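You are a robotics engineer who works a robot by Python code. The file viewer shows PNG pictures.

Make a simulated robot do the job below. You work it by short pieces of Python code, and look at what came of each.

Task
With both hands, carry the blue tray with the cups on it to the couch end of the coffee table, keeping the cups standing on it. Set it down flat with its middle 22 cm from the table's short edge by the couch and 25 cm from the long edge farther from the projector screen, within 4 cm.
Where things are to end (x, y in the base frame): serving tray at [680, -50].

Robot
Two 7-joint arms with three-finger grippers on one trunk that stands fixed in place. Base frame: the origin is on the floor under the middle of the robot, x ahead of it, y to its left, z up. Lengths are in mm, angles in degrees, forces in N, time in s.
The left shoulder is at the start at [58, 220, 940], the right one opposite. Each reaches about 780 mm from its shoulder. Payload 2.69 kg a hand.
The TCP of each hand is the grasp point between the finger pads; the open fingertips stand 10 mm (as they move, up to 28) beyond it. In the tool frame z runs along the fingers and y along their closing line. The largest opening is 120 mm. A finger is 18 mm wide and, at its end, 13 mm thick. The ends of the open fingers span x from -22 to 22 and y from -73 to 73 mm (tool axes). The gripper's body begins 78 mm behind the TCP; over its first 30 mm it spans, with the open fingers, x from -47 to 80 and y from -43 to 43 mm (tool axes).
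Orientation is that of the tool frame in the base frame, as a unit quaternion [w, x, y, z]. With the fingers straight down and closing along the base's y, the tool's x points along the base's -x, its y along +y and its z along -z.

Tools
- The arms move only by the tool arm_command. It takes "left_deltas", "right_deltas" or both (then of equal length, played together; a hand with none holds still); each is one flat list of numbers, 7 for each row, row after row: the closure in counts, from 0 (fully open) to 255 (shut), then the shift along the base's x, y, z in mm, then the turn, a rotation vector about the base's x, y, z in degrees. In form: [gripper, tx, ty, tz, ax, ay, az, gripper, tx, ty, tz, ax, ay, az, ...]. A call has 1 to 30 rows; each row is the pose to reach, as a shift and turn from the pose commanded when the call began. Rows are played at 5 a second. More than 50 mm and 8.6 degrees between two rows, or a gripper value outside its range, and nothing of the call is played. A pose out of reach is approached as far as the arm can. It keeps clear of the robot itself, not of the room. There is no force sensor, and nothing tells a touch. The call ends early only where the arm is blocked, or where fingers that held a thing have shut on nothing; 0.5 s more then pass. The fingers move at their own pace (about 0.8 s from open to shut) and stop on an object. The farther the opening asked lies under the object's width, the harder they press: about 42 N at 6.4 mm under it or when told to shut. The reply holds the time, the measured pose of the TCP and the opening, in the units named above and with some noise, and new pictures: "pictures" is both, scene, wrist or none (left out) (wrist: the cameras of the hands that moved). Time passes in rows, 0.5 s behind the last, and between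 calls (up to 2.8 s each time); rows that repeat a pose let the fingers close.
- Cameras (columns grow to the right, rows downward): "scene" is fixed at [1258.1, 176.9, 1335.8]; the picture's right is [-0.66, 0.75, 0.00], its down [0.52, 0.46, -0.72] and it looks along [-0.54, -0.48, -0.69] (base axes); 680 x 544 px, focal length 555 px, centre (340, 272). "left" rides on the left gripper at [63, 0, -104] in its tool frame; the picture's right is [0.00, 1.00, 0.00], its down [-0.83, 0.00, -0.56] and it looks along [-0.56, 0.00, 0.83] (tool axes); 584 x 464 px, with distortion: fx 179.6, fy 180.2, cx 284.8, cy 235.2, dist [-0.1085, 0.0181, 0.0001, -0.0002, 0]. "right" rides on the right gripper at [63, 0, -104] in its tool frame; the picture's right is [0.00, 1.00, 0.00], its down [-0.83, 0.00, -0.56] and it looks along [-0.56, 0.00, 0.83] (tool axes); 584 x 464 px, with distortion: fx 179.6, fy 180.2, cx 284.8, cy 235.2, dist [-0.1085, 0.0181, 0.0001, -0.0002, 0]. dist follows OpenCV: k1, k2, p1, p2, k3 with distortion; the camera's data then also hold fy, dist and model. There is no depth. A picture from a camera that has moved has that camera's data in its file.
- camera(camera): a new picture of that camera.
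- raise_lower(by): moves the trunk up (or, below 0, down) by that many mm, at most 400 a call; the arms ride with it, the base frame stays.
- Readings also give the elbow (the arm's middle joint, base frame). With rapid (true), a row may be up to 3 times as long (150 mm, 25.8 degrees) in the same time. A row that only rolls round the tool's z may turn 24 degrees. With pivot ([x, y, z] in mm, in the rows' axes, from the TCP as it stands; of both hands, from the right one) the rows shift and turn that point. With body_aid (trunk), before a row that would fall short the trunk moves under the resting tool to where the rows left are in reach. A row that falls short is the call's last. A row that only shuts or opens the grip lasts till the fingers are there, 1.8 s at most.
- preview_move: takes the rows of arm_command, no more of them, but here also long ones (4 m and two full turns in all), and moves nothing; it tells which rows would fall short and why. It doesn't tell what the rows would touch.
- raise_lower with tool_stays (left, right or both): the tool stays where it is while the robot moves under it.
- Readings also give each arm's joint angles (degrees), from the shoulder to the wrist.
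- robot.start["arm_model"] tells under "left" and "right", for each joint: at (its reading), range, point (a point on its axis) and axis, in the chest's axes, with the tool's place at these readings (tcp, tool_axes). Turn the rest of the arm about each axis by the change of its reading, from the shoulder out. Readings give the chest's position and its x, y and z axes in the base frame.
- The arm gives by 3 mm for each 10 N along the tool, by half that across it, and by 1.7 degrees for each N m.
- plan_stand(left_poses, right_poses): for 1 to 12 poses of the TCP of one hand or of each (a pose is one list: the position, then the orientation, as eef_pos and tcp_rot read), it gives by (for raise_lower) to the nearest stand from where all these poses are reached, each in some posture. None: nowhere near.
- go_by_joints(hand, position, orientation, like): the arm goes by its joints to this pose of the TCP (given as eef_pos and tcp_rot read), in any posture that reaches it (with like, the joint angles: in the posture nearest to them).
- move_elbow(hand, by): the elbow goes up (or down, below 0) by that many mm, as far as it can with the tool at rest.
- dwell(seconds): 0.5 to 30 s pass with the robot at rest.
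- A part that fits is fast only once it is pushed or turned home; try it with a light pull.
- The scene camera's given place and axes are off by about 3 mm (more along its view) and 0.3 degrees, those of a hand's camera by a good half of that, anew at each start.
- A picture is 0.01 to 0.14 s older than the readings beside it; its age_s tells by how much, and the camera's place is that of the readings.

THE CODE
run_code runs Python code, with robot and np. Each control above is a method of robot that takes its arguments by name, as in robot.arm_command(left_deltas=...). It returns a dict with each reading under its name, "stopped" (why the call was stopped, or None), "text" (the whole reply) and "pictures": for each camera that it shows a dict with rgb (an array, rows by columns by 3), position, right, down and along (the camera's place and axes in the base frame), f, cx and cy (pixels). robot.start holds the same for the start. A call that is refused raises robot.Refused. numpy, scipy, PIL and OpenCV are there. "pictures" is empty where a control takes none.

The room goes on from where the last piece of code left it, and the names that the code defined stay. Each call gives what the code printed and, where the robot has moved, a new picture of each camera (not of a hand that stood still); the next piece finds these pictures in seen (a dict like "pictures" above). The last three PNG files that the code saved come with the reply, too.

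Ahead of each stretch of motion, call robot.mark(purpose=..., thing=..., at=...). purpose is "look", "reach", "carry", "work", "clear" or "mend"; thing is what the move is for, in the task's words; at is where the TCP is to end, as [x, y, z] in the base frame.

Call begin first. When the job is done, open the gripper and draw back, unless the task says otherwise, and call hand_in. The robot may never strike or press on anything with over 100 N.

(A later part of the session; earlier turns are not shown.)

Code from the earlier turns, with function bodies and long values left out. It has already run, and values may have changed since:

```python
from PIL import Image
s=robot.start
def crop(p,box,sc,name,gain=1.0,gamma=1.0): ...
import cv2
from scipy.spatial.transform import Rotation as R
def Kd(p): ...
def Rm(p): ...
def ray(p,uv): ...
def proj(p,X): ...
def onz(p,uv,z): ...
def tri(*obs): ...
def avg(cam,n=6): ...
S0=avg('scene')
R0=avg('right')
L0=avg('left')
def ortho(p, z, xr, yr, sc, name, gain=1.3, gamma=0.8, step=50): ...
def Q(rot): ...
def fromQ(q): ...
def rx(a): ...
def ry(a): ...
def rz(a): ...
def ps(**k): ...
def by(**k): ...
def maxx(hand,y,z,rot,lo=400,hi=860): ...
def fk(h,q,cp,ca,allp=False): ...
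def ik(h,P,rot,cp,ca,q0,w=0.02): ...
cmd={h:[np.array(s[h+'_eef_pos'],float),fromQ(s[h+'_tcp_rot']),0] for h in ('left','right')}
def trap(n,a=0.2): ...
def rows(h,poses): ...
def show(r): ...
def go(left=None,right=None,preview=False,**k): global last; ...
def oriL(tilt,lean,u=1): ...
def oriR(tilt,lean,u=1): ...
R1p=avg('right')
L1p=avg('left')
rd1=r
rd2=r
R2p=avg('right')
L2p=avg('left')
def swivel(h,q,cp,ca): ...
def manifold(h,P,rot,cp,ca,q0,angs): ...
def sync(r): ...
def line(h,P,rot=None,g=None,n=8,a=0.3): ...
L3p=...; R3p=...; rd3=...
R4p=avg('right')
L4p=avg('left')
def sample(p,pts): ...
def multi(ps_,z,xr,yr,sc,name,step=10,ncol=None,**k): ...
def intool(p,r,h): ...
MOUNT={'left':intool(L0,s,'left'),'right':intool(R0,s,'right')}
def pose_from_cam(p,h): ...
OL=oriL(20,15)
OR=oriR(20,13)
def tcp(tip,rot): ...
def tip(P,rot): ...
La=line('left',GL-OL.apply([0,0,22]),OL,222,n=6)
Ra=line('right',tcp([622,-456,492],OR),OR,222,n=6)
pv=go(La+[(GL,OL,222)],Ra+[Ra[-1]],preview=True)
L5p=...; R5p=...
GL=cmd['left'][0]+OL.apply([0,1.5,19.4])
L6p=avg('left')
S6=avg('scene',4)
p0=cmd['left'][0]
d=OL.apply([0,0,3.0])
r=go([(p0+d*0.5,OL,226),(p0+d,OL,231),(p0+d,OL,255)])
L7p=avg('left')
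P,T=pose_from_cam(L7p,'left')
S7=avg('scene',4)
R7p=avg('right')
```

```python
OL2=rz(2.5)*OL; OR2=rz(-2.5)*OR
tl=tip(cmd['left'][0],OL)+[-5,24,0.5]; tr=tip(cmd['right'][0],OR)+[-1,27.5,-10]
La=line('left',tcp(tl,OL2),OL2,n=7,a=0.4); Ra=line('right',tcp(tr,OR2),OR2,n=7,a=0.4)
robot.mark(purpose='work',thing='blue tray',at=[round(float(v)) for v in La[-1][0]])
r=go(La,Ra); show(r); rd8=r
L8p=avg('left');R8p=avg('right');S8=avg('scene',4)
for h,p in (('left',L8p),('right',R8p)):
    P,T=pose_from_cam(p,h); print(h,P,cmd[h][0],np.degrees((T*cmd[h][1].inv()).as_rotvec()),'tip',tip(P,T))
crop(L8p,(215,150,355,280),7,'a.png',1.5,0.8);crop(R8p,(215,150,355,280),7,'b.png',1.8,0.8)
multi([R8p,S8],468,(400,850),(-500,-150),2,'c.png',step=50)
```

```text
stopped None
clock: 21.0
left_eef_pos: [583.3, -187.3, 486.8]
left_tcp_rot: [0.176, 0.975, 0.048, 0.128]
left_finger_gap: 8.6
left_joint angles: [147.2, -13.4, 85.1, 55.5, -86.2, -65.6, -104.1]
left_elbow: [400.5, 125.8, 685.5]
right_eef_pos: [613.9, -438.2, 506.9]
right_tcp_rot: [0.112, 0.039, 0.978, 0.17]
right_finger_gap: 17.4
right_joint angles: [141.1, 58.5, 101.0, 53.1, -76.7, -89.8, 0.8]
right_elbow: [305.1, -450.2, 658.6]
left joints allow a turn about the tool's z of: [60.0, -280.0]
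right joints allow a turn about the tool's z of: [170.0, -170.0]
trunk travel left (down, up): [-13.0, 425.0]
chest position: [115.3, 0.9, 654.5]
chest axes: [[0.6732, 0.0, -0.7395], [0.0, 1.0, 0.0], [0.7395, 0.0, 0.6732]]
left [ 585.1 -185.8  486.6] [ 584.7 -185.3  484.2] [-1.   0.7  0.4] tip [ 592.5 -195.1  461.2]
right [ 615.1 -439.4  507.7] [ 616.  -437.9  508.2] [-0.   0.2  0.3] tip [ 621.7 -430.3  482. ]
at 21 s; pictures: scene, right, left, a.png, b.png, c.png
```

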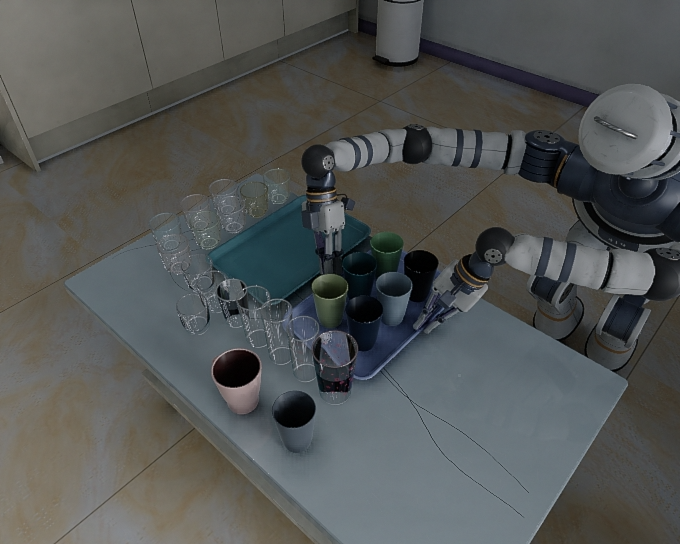

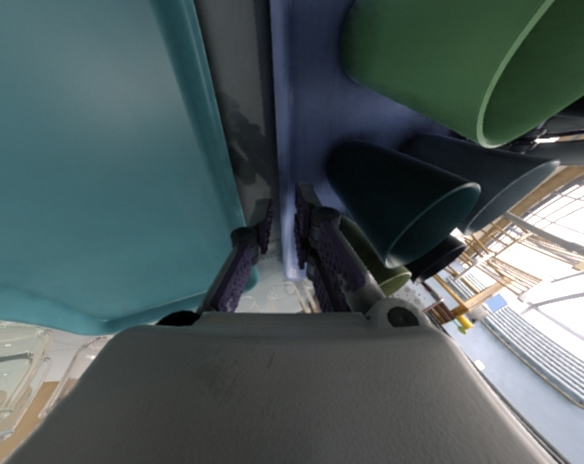

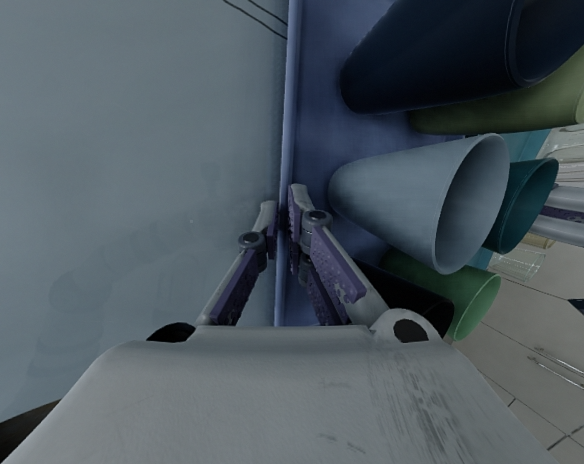

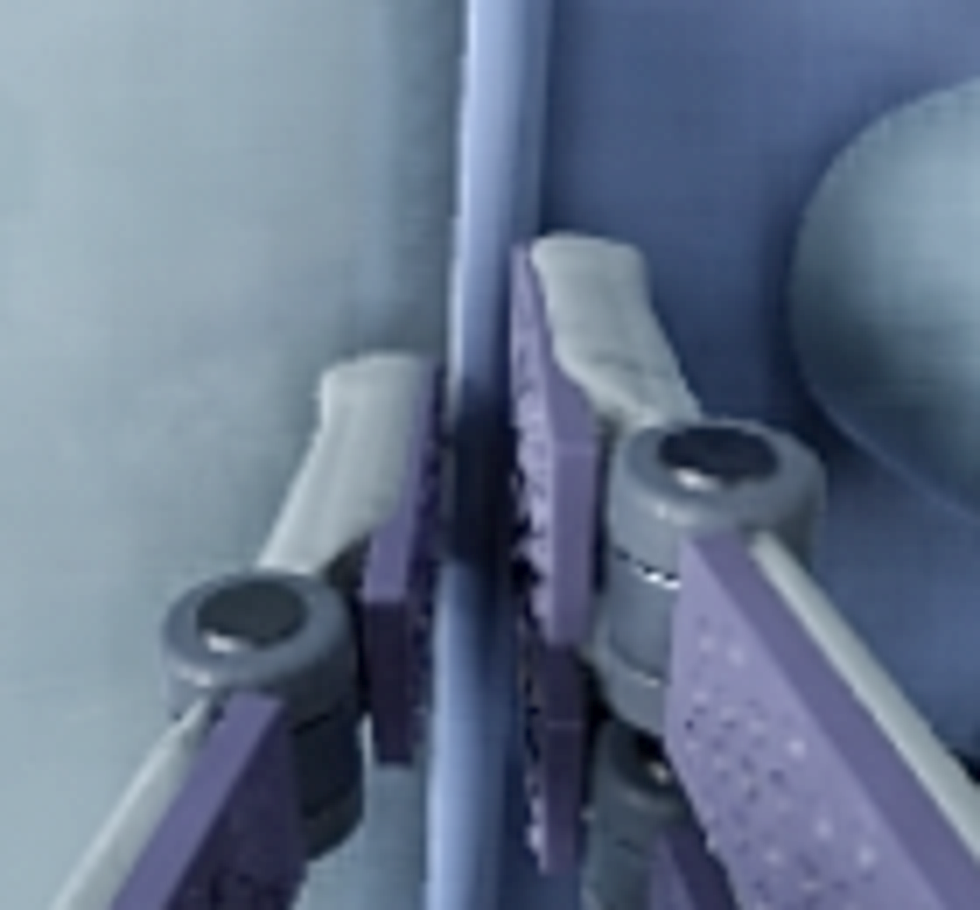

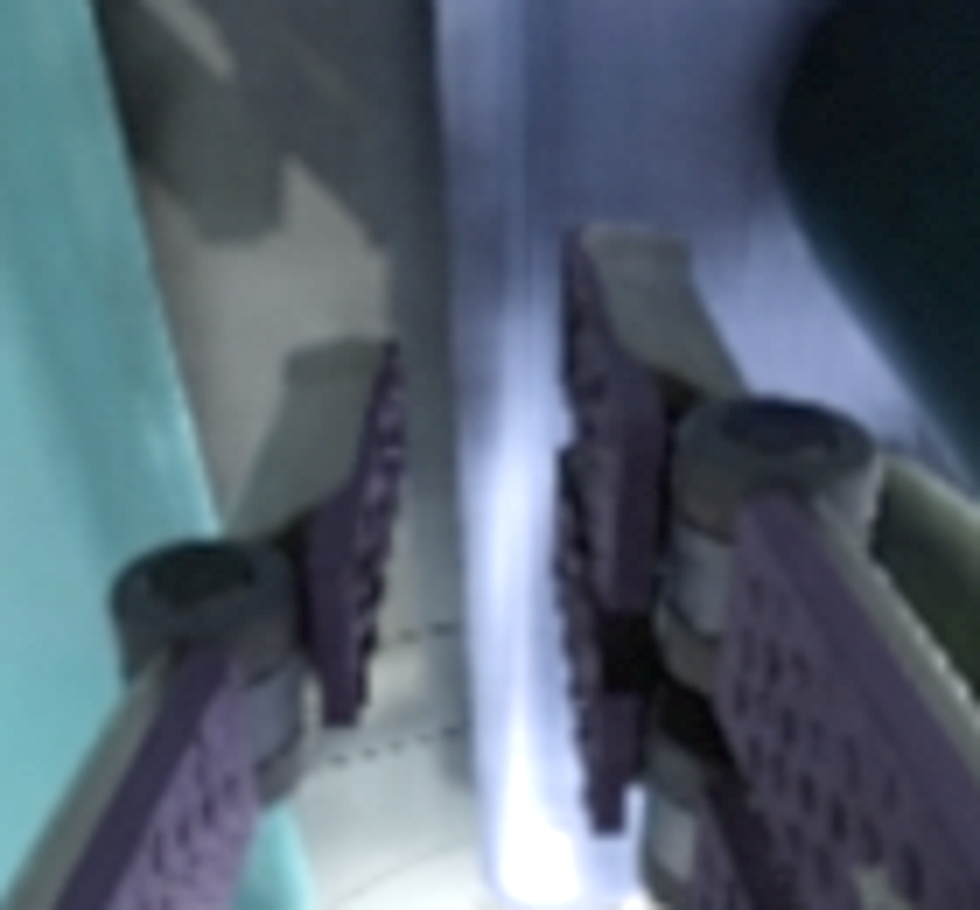

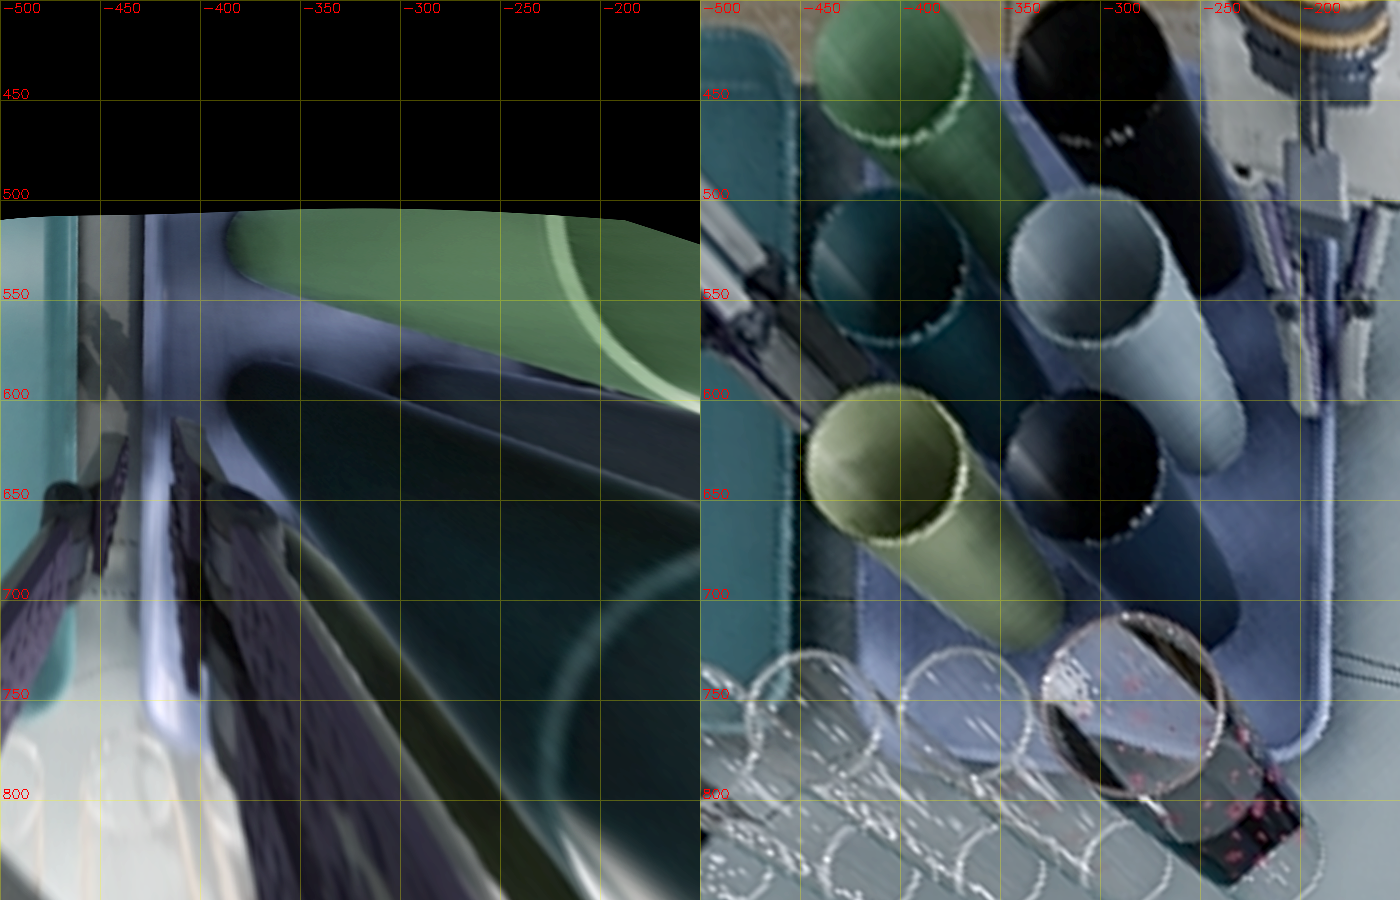

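```python
GR=cmd['right'][0]+OR2.apply([0,1.0,23.4])
Ra=line('right',GR,n=5); Ra[-1]=(GR,OR2,228); Ra.append((GR,OR2,255))
robot.mark(purpose='reach',thing='blue tray',at=[round(float(v)) for v in GR])
r=go(None,Ra); show(r); rd9=r
L9p=avg('left');R9p=avg('right');S9=avg('scene',4)
G9={}
for h,p in (('left',L9p),('right',R9p)):
    P,T=pose_from_cam(p,h); G9[h]=(P,T); print(h,P,cmd[h][0],np.degrees((T*cmd[h][1].inv()).as_rotvec()),'tip',tip(P,T))
crop(L9p,(215,150,355,280),7,'a.png',1.5,0.8);crop(R9p,(215,150,355,280),7,'b.png',1.8,0.8)
multi([L1p,S9],452,(750,1000),(-350,-130),3,'c.png',step=50)
```

```text
stopped None
clock: 22.8
left_eef_pos: [583.1, -187.0, 486.4]
left_tcp_rot: [0.175, 0.975, 0.05, 0.127]
left_finger_gap: 8.6
left_joint angles: [147.2, -13.3, 85.0, 55.6, -86.2, -65.6, -104.0]
left_elbow: [402.4, 127.8, 683.4]
right_eef_pos: [619.3, -429.7, 485.6]
right_tcp_rot: [0.115, 0.047, 0.977, 0.172]
right_finger_gap: 8.7
right_joint angles: [138.5, 58.7, 100.1, 55.0, -75.9, -86.0, 2.4]
right_elbow: [305.8, -455.6, 650.1]
right joints allow a turn about the tool's z of: [170.0, -170.0]
trunk travel left (down, up): [-13.0, 425.0]
chest position: [115.4, 0.9, 654.5]
chest axes: [[0.6731, 0.0, -0.7395], [0.0, 1.0, 0.0], [0.7395, 0.0, 0.6731]]
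left [ 584.8 -185.6  486.2] [ 584.7 -185.3  484.2] [-0.9  0.7  0.5] tip [ 592.2 -194.8  460.8]
right [ 620.1 -429.9  485.6] [ 621.6 -429.4  487.1] [ 0.2  0.2 -0.6] tip [ 626.8 -420.9  460. ]
at 23 s; pictures: scene, right, a.png, b.png, c.png
```

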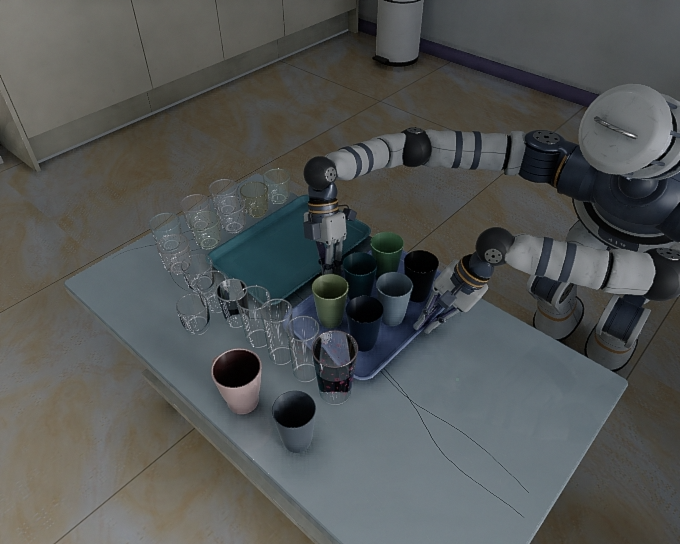

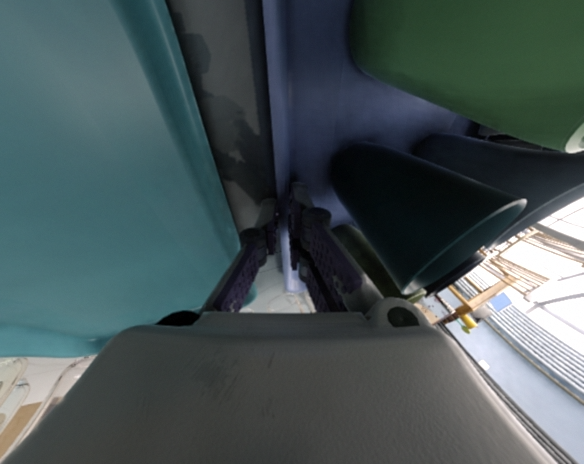

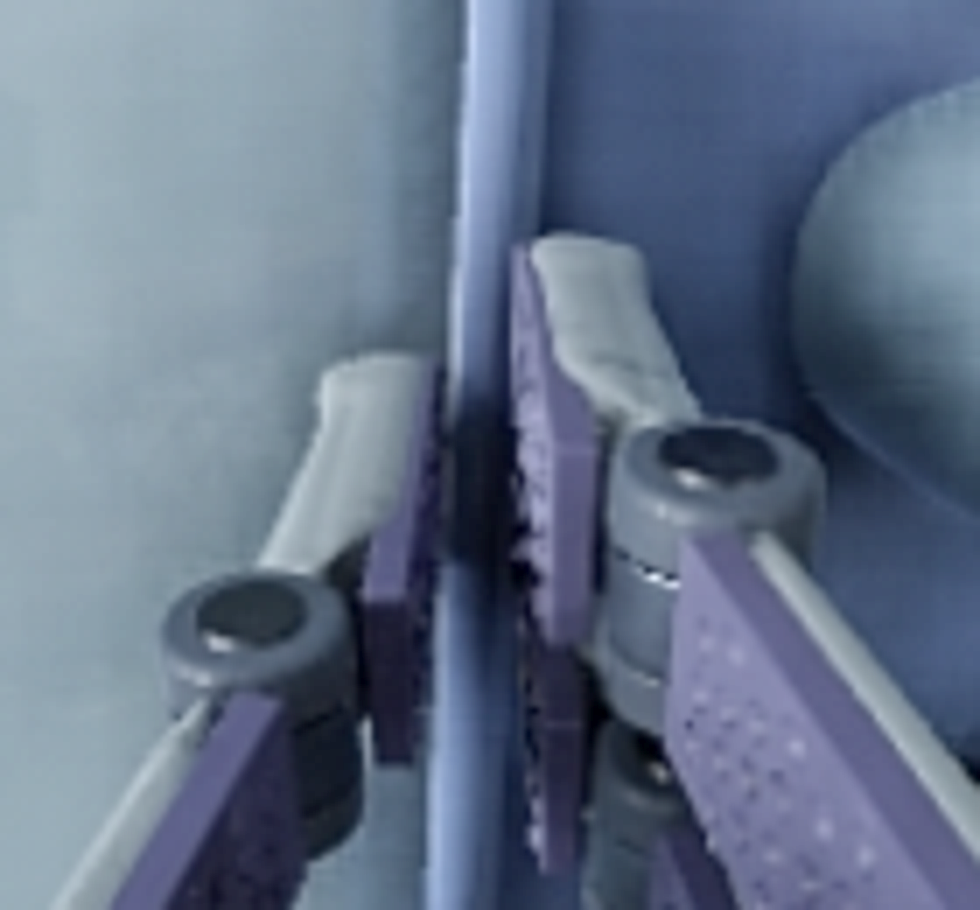

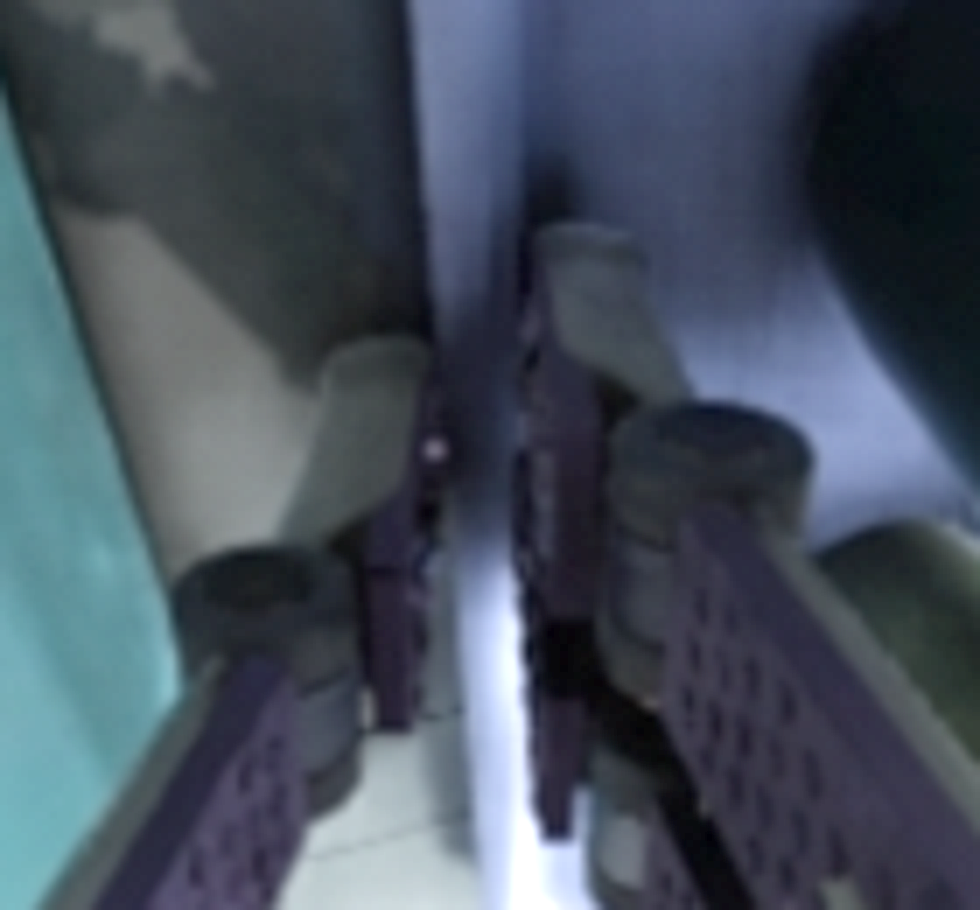

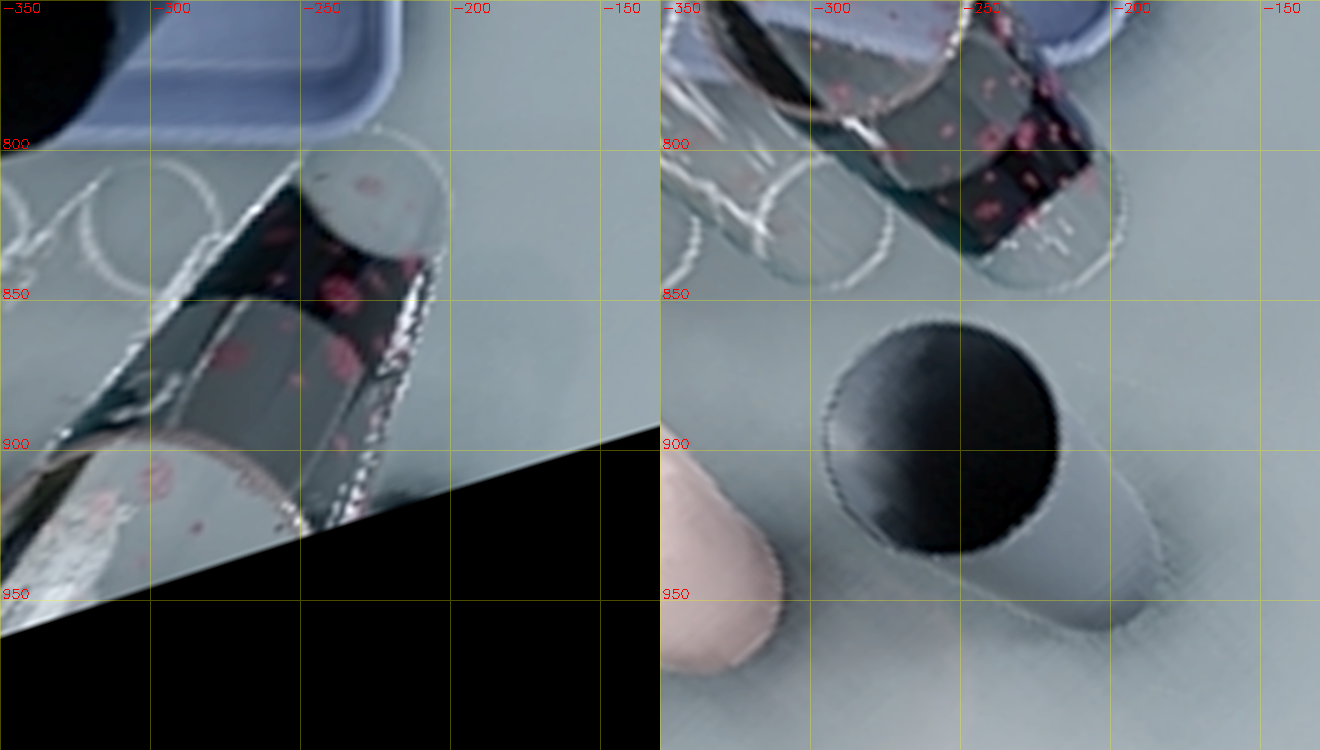

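```python
B0={h:cmd[h][0].copy() for h in cmd}
def both(offs,g=255): return [[(B0[h]+np.array(o,float),cmd[h][1],g) for o in offs] for h in ('left','right')]
C0=np.array([609,-309]); END=np.array([680-609,-49+309,0.])
go(*both([[-14,5,28],[-14,100,28],[-14,200,28],[10,255,28],[71,260,25],END]),preview=True)
robot.mark(purpose='carry',thing='blue tray with the cups',at=[round(float(v)) for v in B0['right']+END])
offs=[[-14*u**1.4,6*u**2,28*u] for u in trap(7,0.45)]
r=go(*both(offs)); show(r); rd10=r
L10p=avg('left',3);R10p=avg('right',3);S10=avg('scene',2)
for h,p in (('left',L10p),('right',R10p)):
    P,T=pose_from_cam(p,h); print(h,P-G9[h][0],np.degrees((T*G9[h][1].inv()).as_rotvec()),'tip',tip(P,T))
def side(ps_,box,sc,name,gain=1.5):
    ims=[cv2.resize(p['rgb'][box[1]:box[3],box[0]:box[2]],None,fx=sc,fy=sc,interpolation=cv2.INTER_CUBIC) for p in ps_]
    Image.fromarray(np.clip(255*(np.hstack(ims)/255*gain)**0.8,0,255).astype(np.uint8)).save(name)
side([L9p,L10p],(230,0,584,340),2,'a.png');side([R9p,R10p],(230,0,584,340),2,'b.png');side([S9,S10],(260,200,490,410),3,'c.png')
```

```text
every row is in reach
stopped None
clock: 24.7
left_eef_pos: [571.4, -180.2, 513.0]
left_tcp_rot: [0.171, 0.975, 0.05, 0.131]
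left_finger_gap: 8.6
left_joint angles: [151.3, -11.0, 85.8, 61.5, -84.9, -67.5, -100.2]
left_elbow: [401.7, 136.9, 703.4]
right_eef_pos: [606.1, -424.7, 514.0]
right_tcp_rot: [0.118, 0.046, 0.977, 0.172]
right_finger_gap: 8.7
right_joint angles: [140.0, 61.6, 103.4, 61.4, -77.4, -89.4, 6.9]
right_elbow: [290.3, -462.4, 653.6]
left joints allow a turn about the tool's z of: [70.0, -280.0]
right joints allow a turn about the tool's z of: [160.0, -180.0]
trunk travel left (down, up): [-13.0, 425.0]
chest position: [115.5, 0.8, 654.2]
chest axes: [[0.673, 0.0001, -0.7396], [0.0, 1.0, 0.0002], [0.7396, -0.0001, 0.673]]
left [-14.5   5.3  27. ] [ 0.4 -0.4  0.1] tip [ 577.9 -189.3  487.8]
right [-14.    6.5  27.7] [-0.1 -0.3  0. ] tip [ 612.9 -414.4  487.7]
at 25 s; pictures: scene, right, left, a.png, b.png, c.png
```

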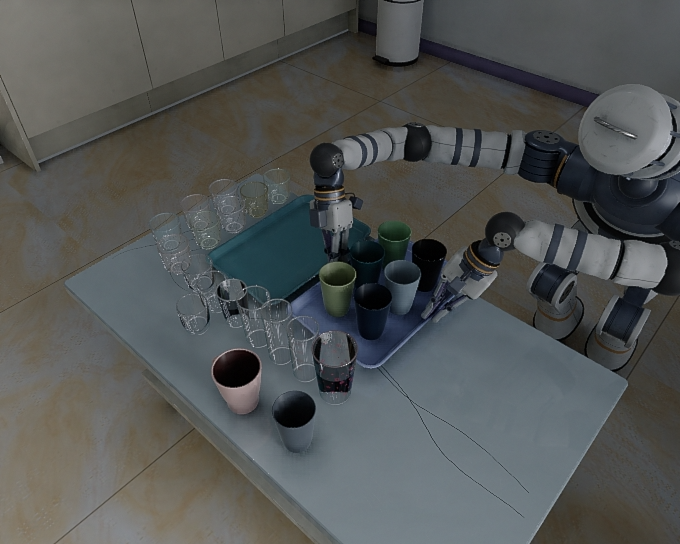

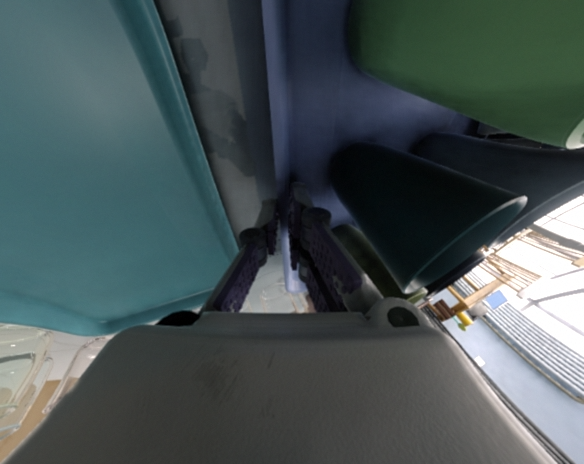

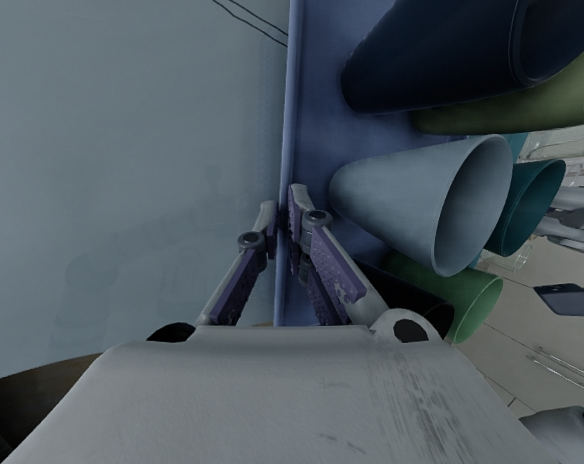

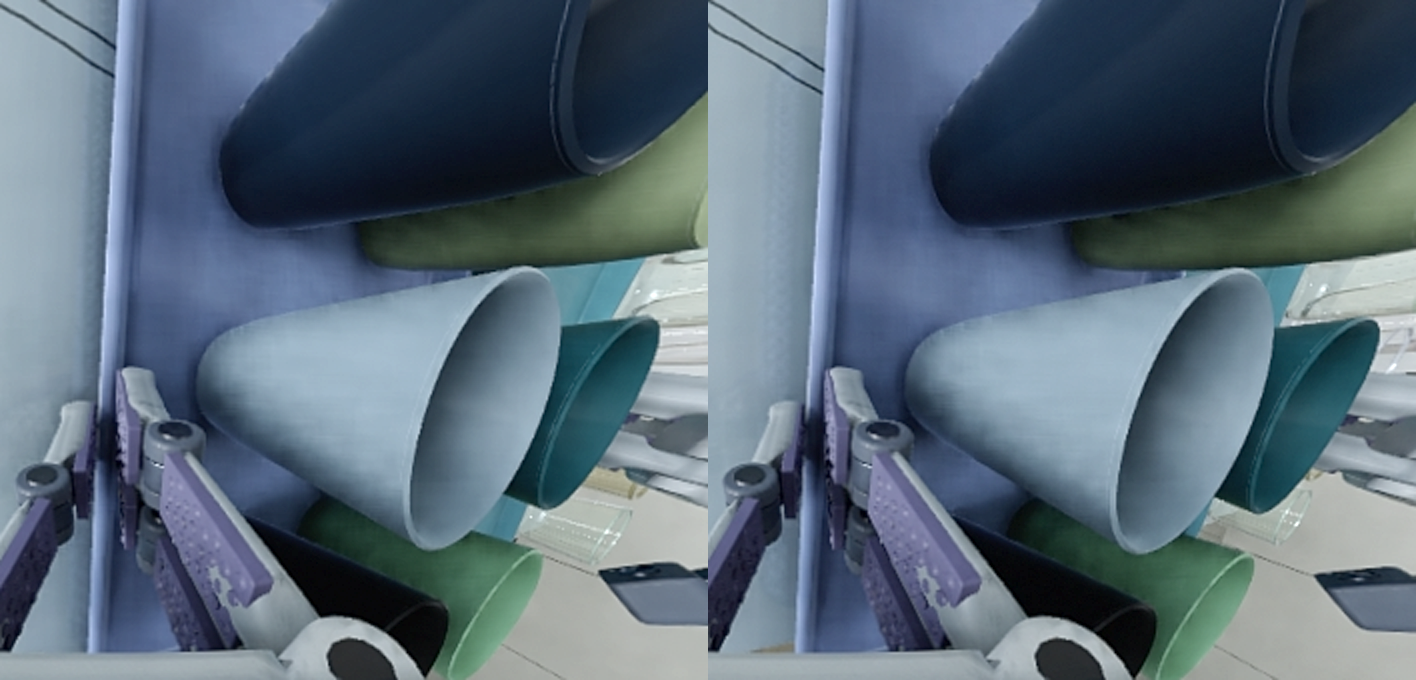

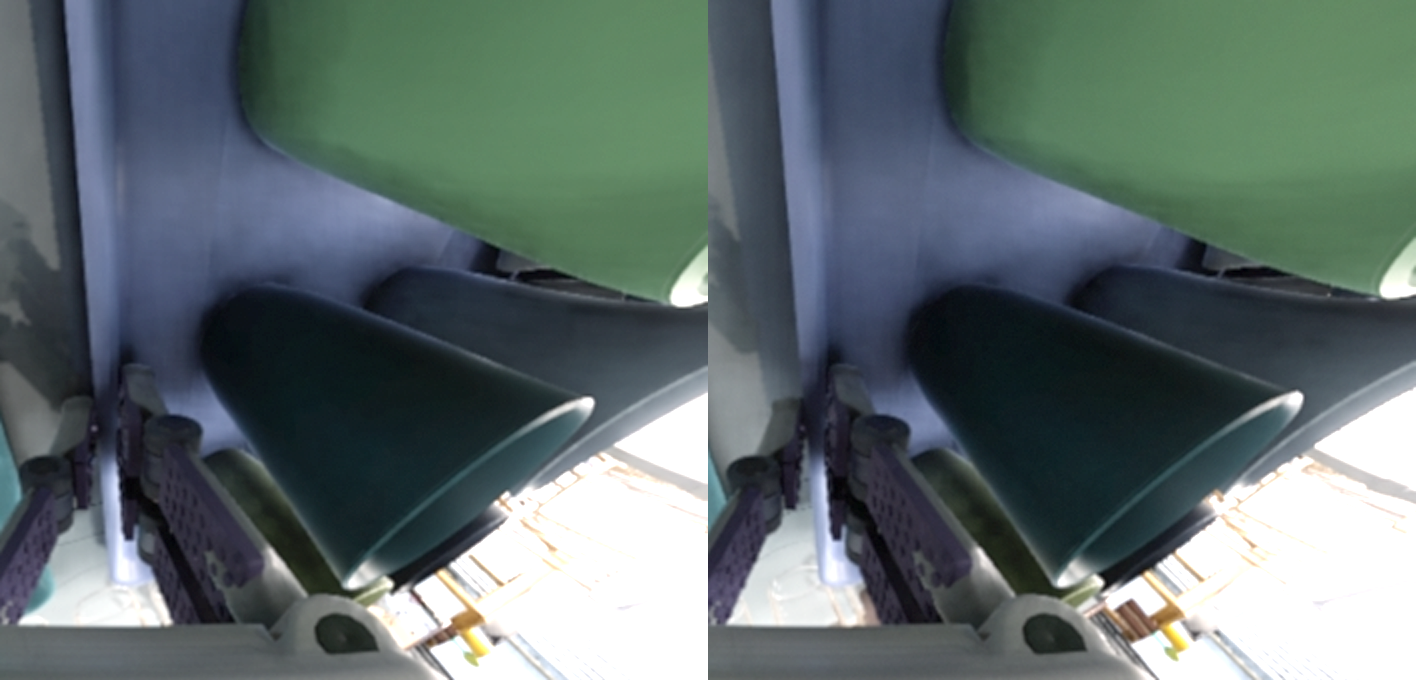

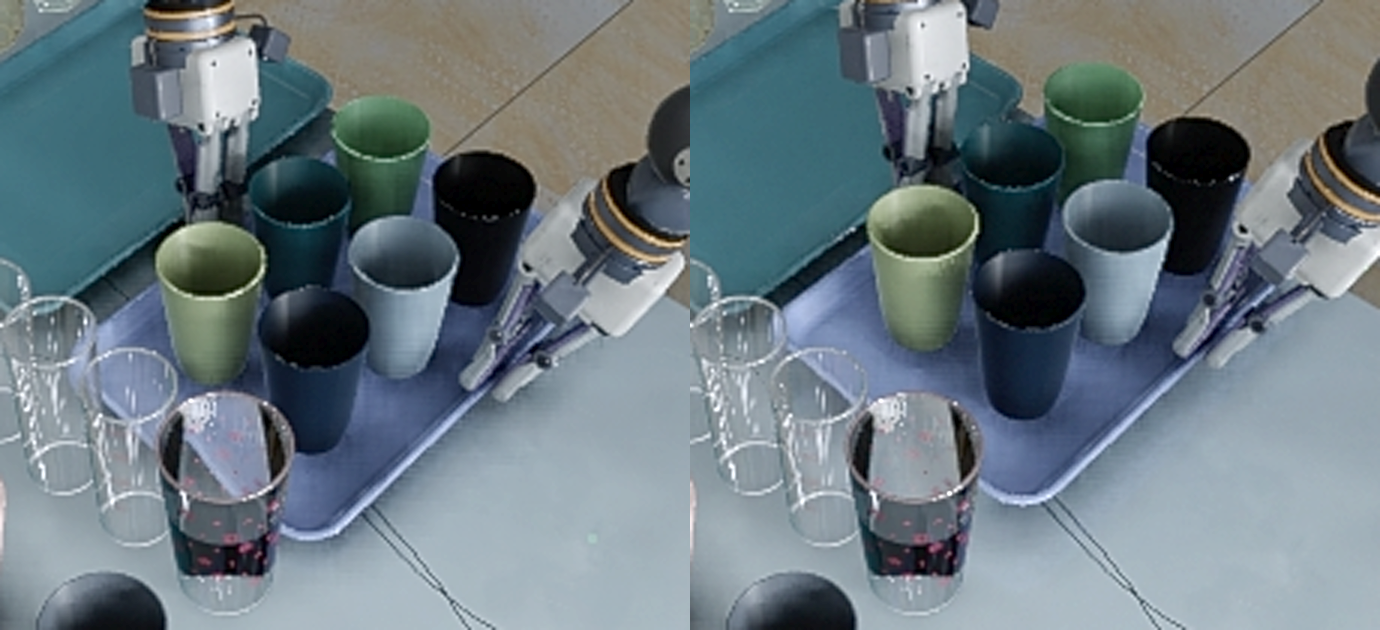

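```python
from scipy.interpolate import PchipInterpolator
W=np.array([[-14,6,28],[-17,100,40],[-15,190,40],[4,240,36],[38,258,26],[64,260,13],[70.5,260,4],[71,260,-1.2]],float)
sd=np.r_[0,np.cumsum(np.linalg.norm(np.diff(W,axis=0),axis=1))]; sp=PchipInterpolator(sd,W)
t=np.arange(1,31)/30; u=6*t**2-8*t**3+3*t**4; u=0.5*u+0.5*(3*t**2-2*t**3)
offs=sp(u*sd[-1])
def clear(o):
    d=np.abs(np.array([820,-227])-(C0+o[:2]))-[175-28,120-28]
    return np.linalg.norm(np.maximum(d,0))-28-33
print(np.array([clear(o) for o in offs])); print(offs[-7:])
pv=go(*both(offs),preview=True)
if 'every row' in pv['text']:
    r=go(*both(offs)); show(r); rd11=r
    L11p=avg('left',3);R11p=avg('right',3);S11=avg('scene',3)
    for h,p in (('left',L11p),('right',R11p)):
        P,T=pose_from_cam(p,h); print(h,P-G9[h][0],np.degrees((T*G9[h][1].inv()).as_rotvec()),'tip',tip(P,T))
    side([L9p,L11p],(230,0,584,340),2,'a.png');side([R9p,R11p],(230,0,584,340),2,'b.png')
    ortho(S11,468,(400,950),(-300,220),2,'c.png')
```

```text
[17.1 17.3 17.7 18.2 18.7 19.2 19.6 19.9 20.  20.  19.8 19.5 19.  18.7
 20.6 23.  25.8 28.1 28.6 28.2 27.3 26.  25.2 25.  25.  25.  25.  25.
 25.  25. ]
[[ 60.3 259.9  15.8]
 [ 65.2 260.   11.9]
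 [ 68.9 260.    7.6]
 [ 70.5 260.    3.9]
 [ 70.9 260.    1.1]
 [ 71.  260.   -0.6]
 [ 71.  260.   -1.2]]
every row is in reach
stopped None
clock: 30.8
left_eef_pos: [655.1, 73.6, 487.3]
left_tcp_rot: [0.171, 0.976, 0.046, 0.126]
left_finger_gap: 8.9
left_joint angles: [147.1, 26.9, 83.8, 75.8, -80.3, -65.7, -126.4]
left_elbow: [400.3, 325.8, 683.9]
right_eef_pos: [691.0, -170.3, 485.3]
right_tcp_rot: [0.108, 0.041, 0.978, 0.173]
right_finger_gap: 8.7
right_joint angles: [139.5, 30.8, 97.6, 59.5, -82.3, -77.1, 33.0]
right_elbow: [391.4, -345.6, 654.3]
left joints allow a turn about the tool's z of: [40.0, -310.0]
right joints allow a turn about the tool's z of: [140.0, -200.0]
trunk travel left (down, up): [-13.0, 425.0]
chest position: [115.1, 0.6, 656.3]
chest axes: [[0.6731, 0.0, -0.7395], [0.0, 1.0, 0.0], [0.7395, 0.0, 0.6731]]
left [ 72.1 259.5  -0.5] [ 0.6 -0.2 -0.3] tip [664.4  64.9 460.2]
right [ 70.1 259.5   0.7] [0.1 0.5 0.8] tip [ 696.6 -161.3  460.6]
at 31 s; pictures: scene, right, left, a.png, b.png, c.png
```

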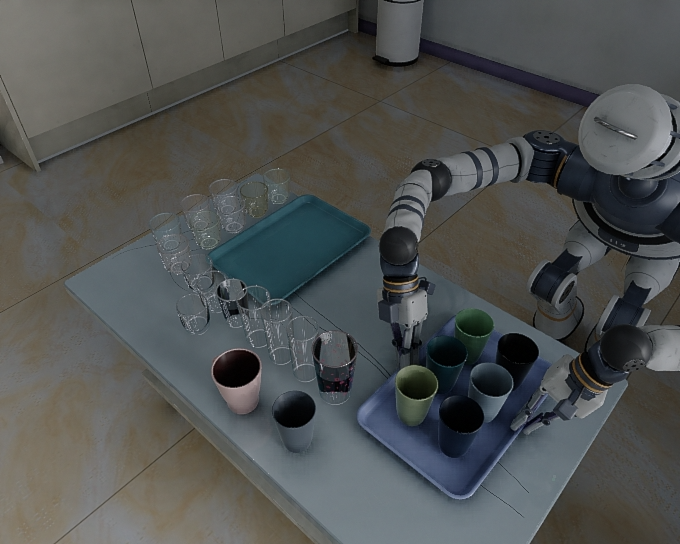

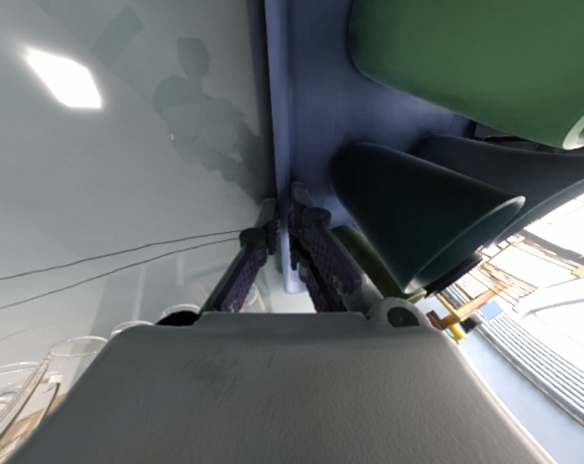

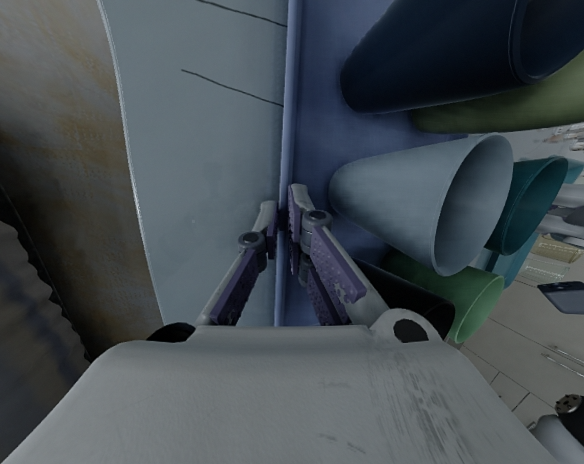

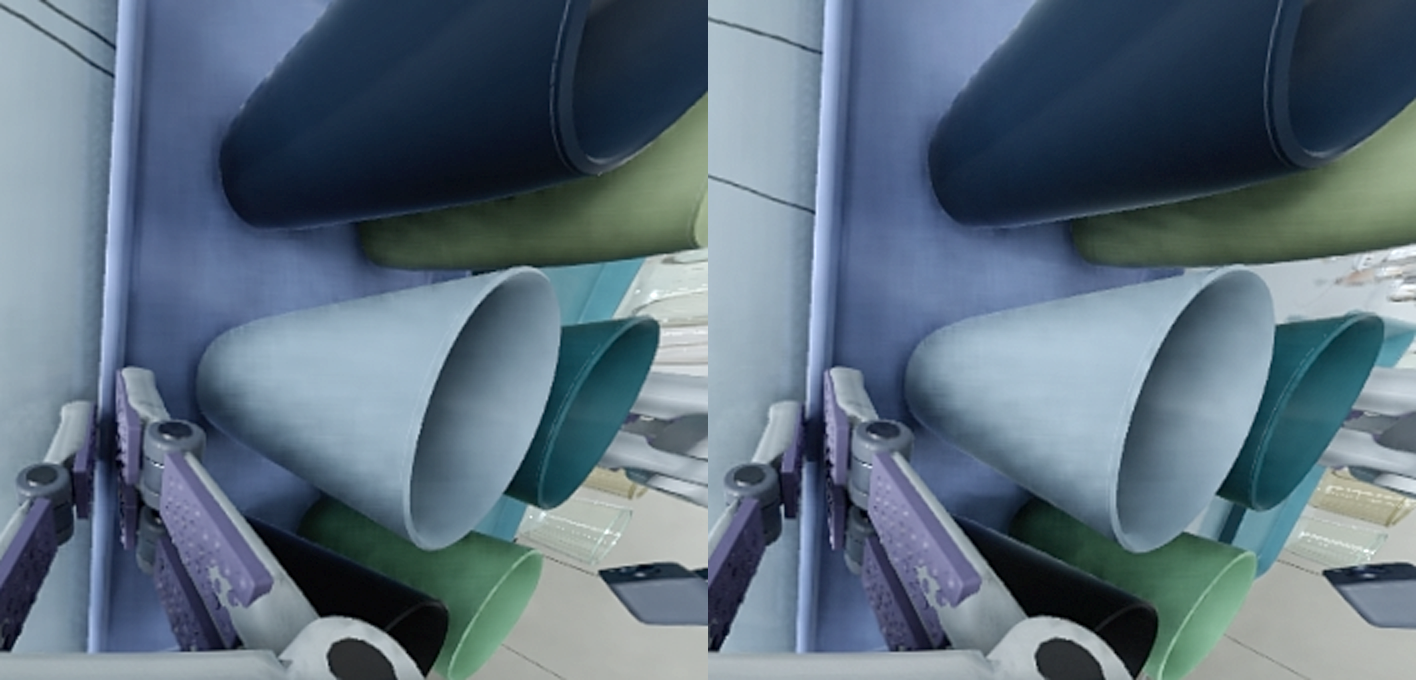

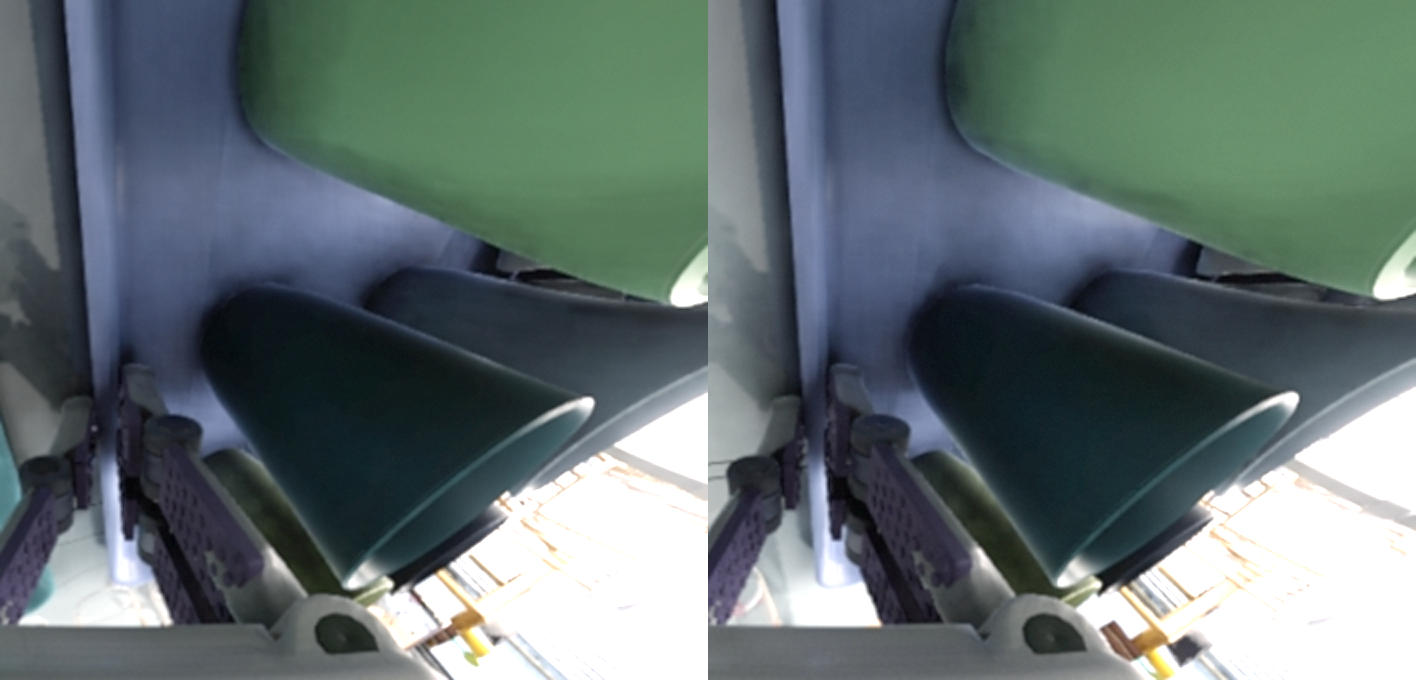

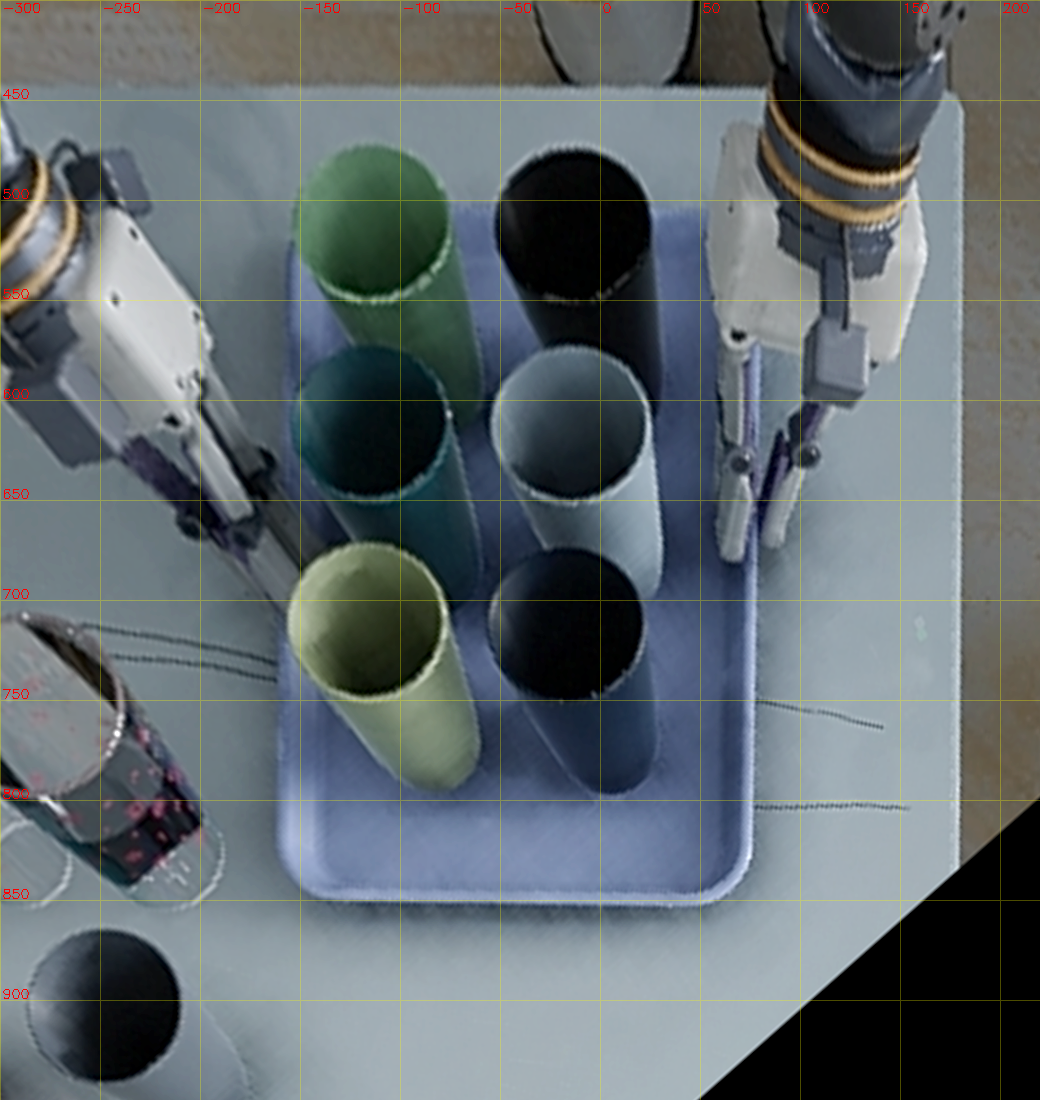

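```python
def retreat(h):
    p0,r0,_=cmd[h]; out=[(p0,r0,224)]
    for u in trap(12,0.4):
        d=150*u
        g=224 if d<12 else (205 if d<105 else 0)
        out.append((p0-r0.apply([0,0,d]),r0,g))
    return out
La,Ra=retreat('left'),retreat('right'); print(La[-1][0],Ra[-1][0],[x[2] for x in La])
pv=go(La,Ra,preview=True)
if 'every row' in pv['text']:
    robot.mark(purpose='clear',thing='blue tray',at=[round(float(v)) for v in Ra[-1][0]])
    r=go(La,Ra); show(r)
    L12p=avg('left',3);R12p=avg('right',3);S12=avg('scene',5)
    multi([L12p,R12p],468,(400,950),(-250,220),1.5,'a.png',step=50)
    ortho(S12,468,(400,950),(-300,220),2,'b.png')
    side([S0,S12],(130,150,380,470),3,'c.png')
```

```text
[614.7 122.5 619.2] [ 656.7 -217.9  623.3] [224, 224, 224, 205, 205, 205, 205, 205, 0, 0, 0, 0, 0]
every row is in reach
stopped None
clock: 34.5
left_eef_pos: [614.2, 122.3, 620.2]
left_tcp_rot: [0.171, 0.975, 0.045, 0.132]
left_finger_gap: 120.0
left_joint angles: [157.6, 35.0, 95.1, 80.6, -75.4, -83.8, -126.0]
left_elbow: [366.7, 362.2, 728.0]
right_eef_pos: [656.7, -218.7, 622.6]
right_tcp_rot: [0.116, 0.04, 0.978, 0.168]
right_finger_gap: 119.8
right_joint angles: [153.5, 35.8, 101.6, 59.7, -78.3, -93.2, 32.7]
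right_elbow: [370.5, -367.7, 712.1]
left joints allow a turn about the tool's z of: [40.0, -300.0]
right joints allow a turn about the tool's z of: [140.0, -200.0]
trunk travel left (down, up): [-13.0, 425.0]
chest position: [115.1, 0.6, 655.9]
chest axes: [[0.6732, 0.0, -0.7395], [0.0, 1.0, 0.0], [0.7395, 0.0, 0.6732]]
at 35 s; pictures: scene, right, left, a.png, b.png, c.png
```

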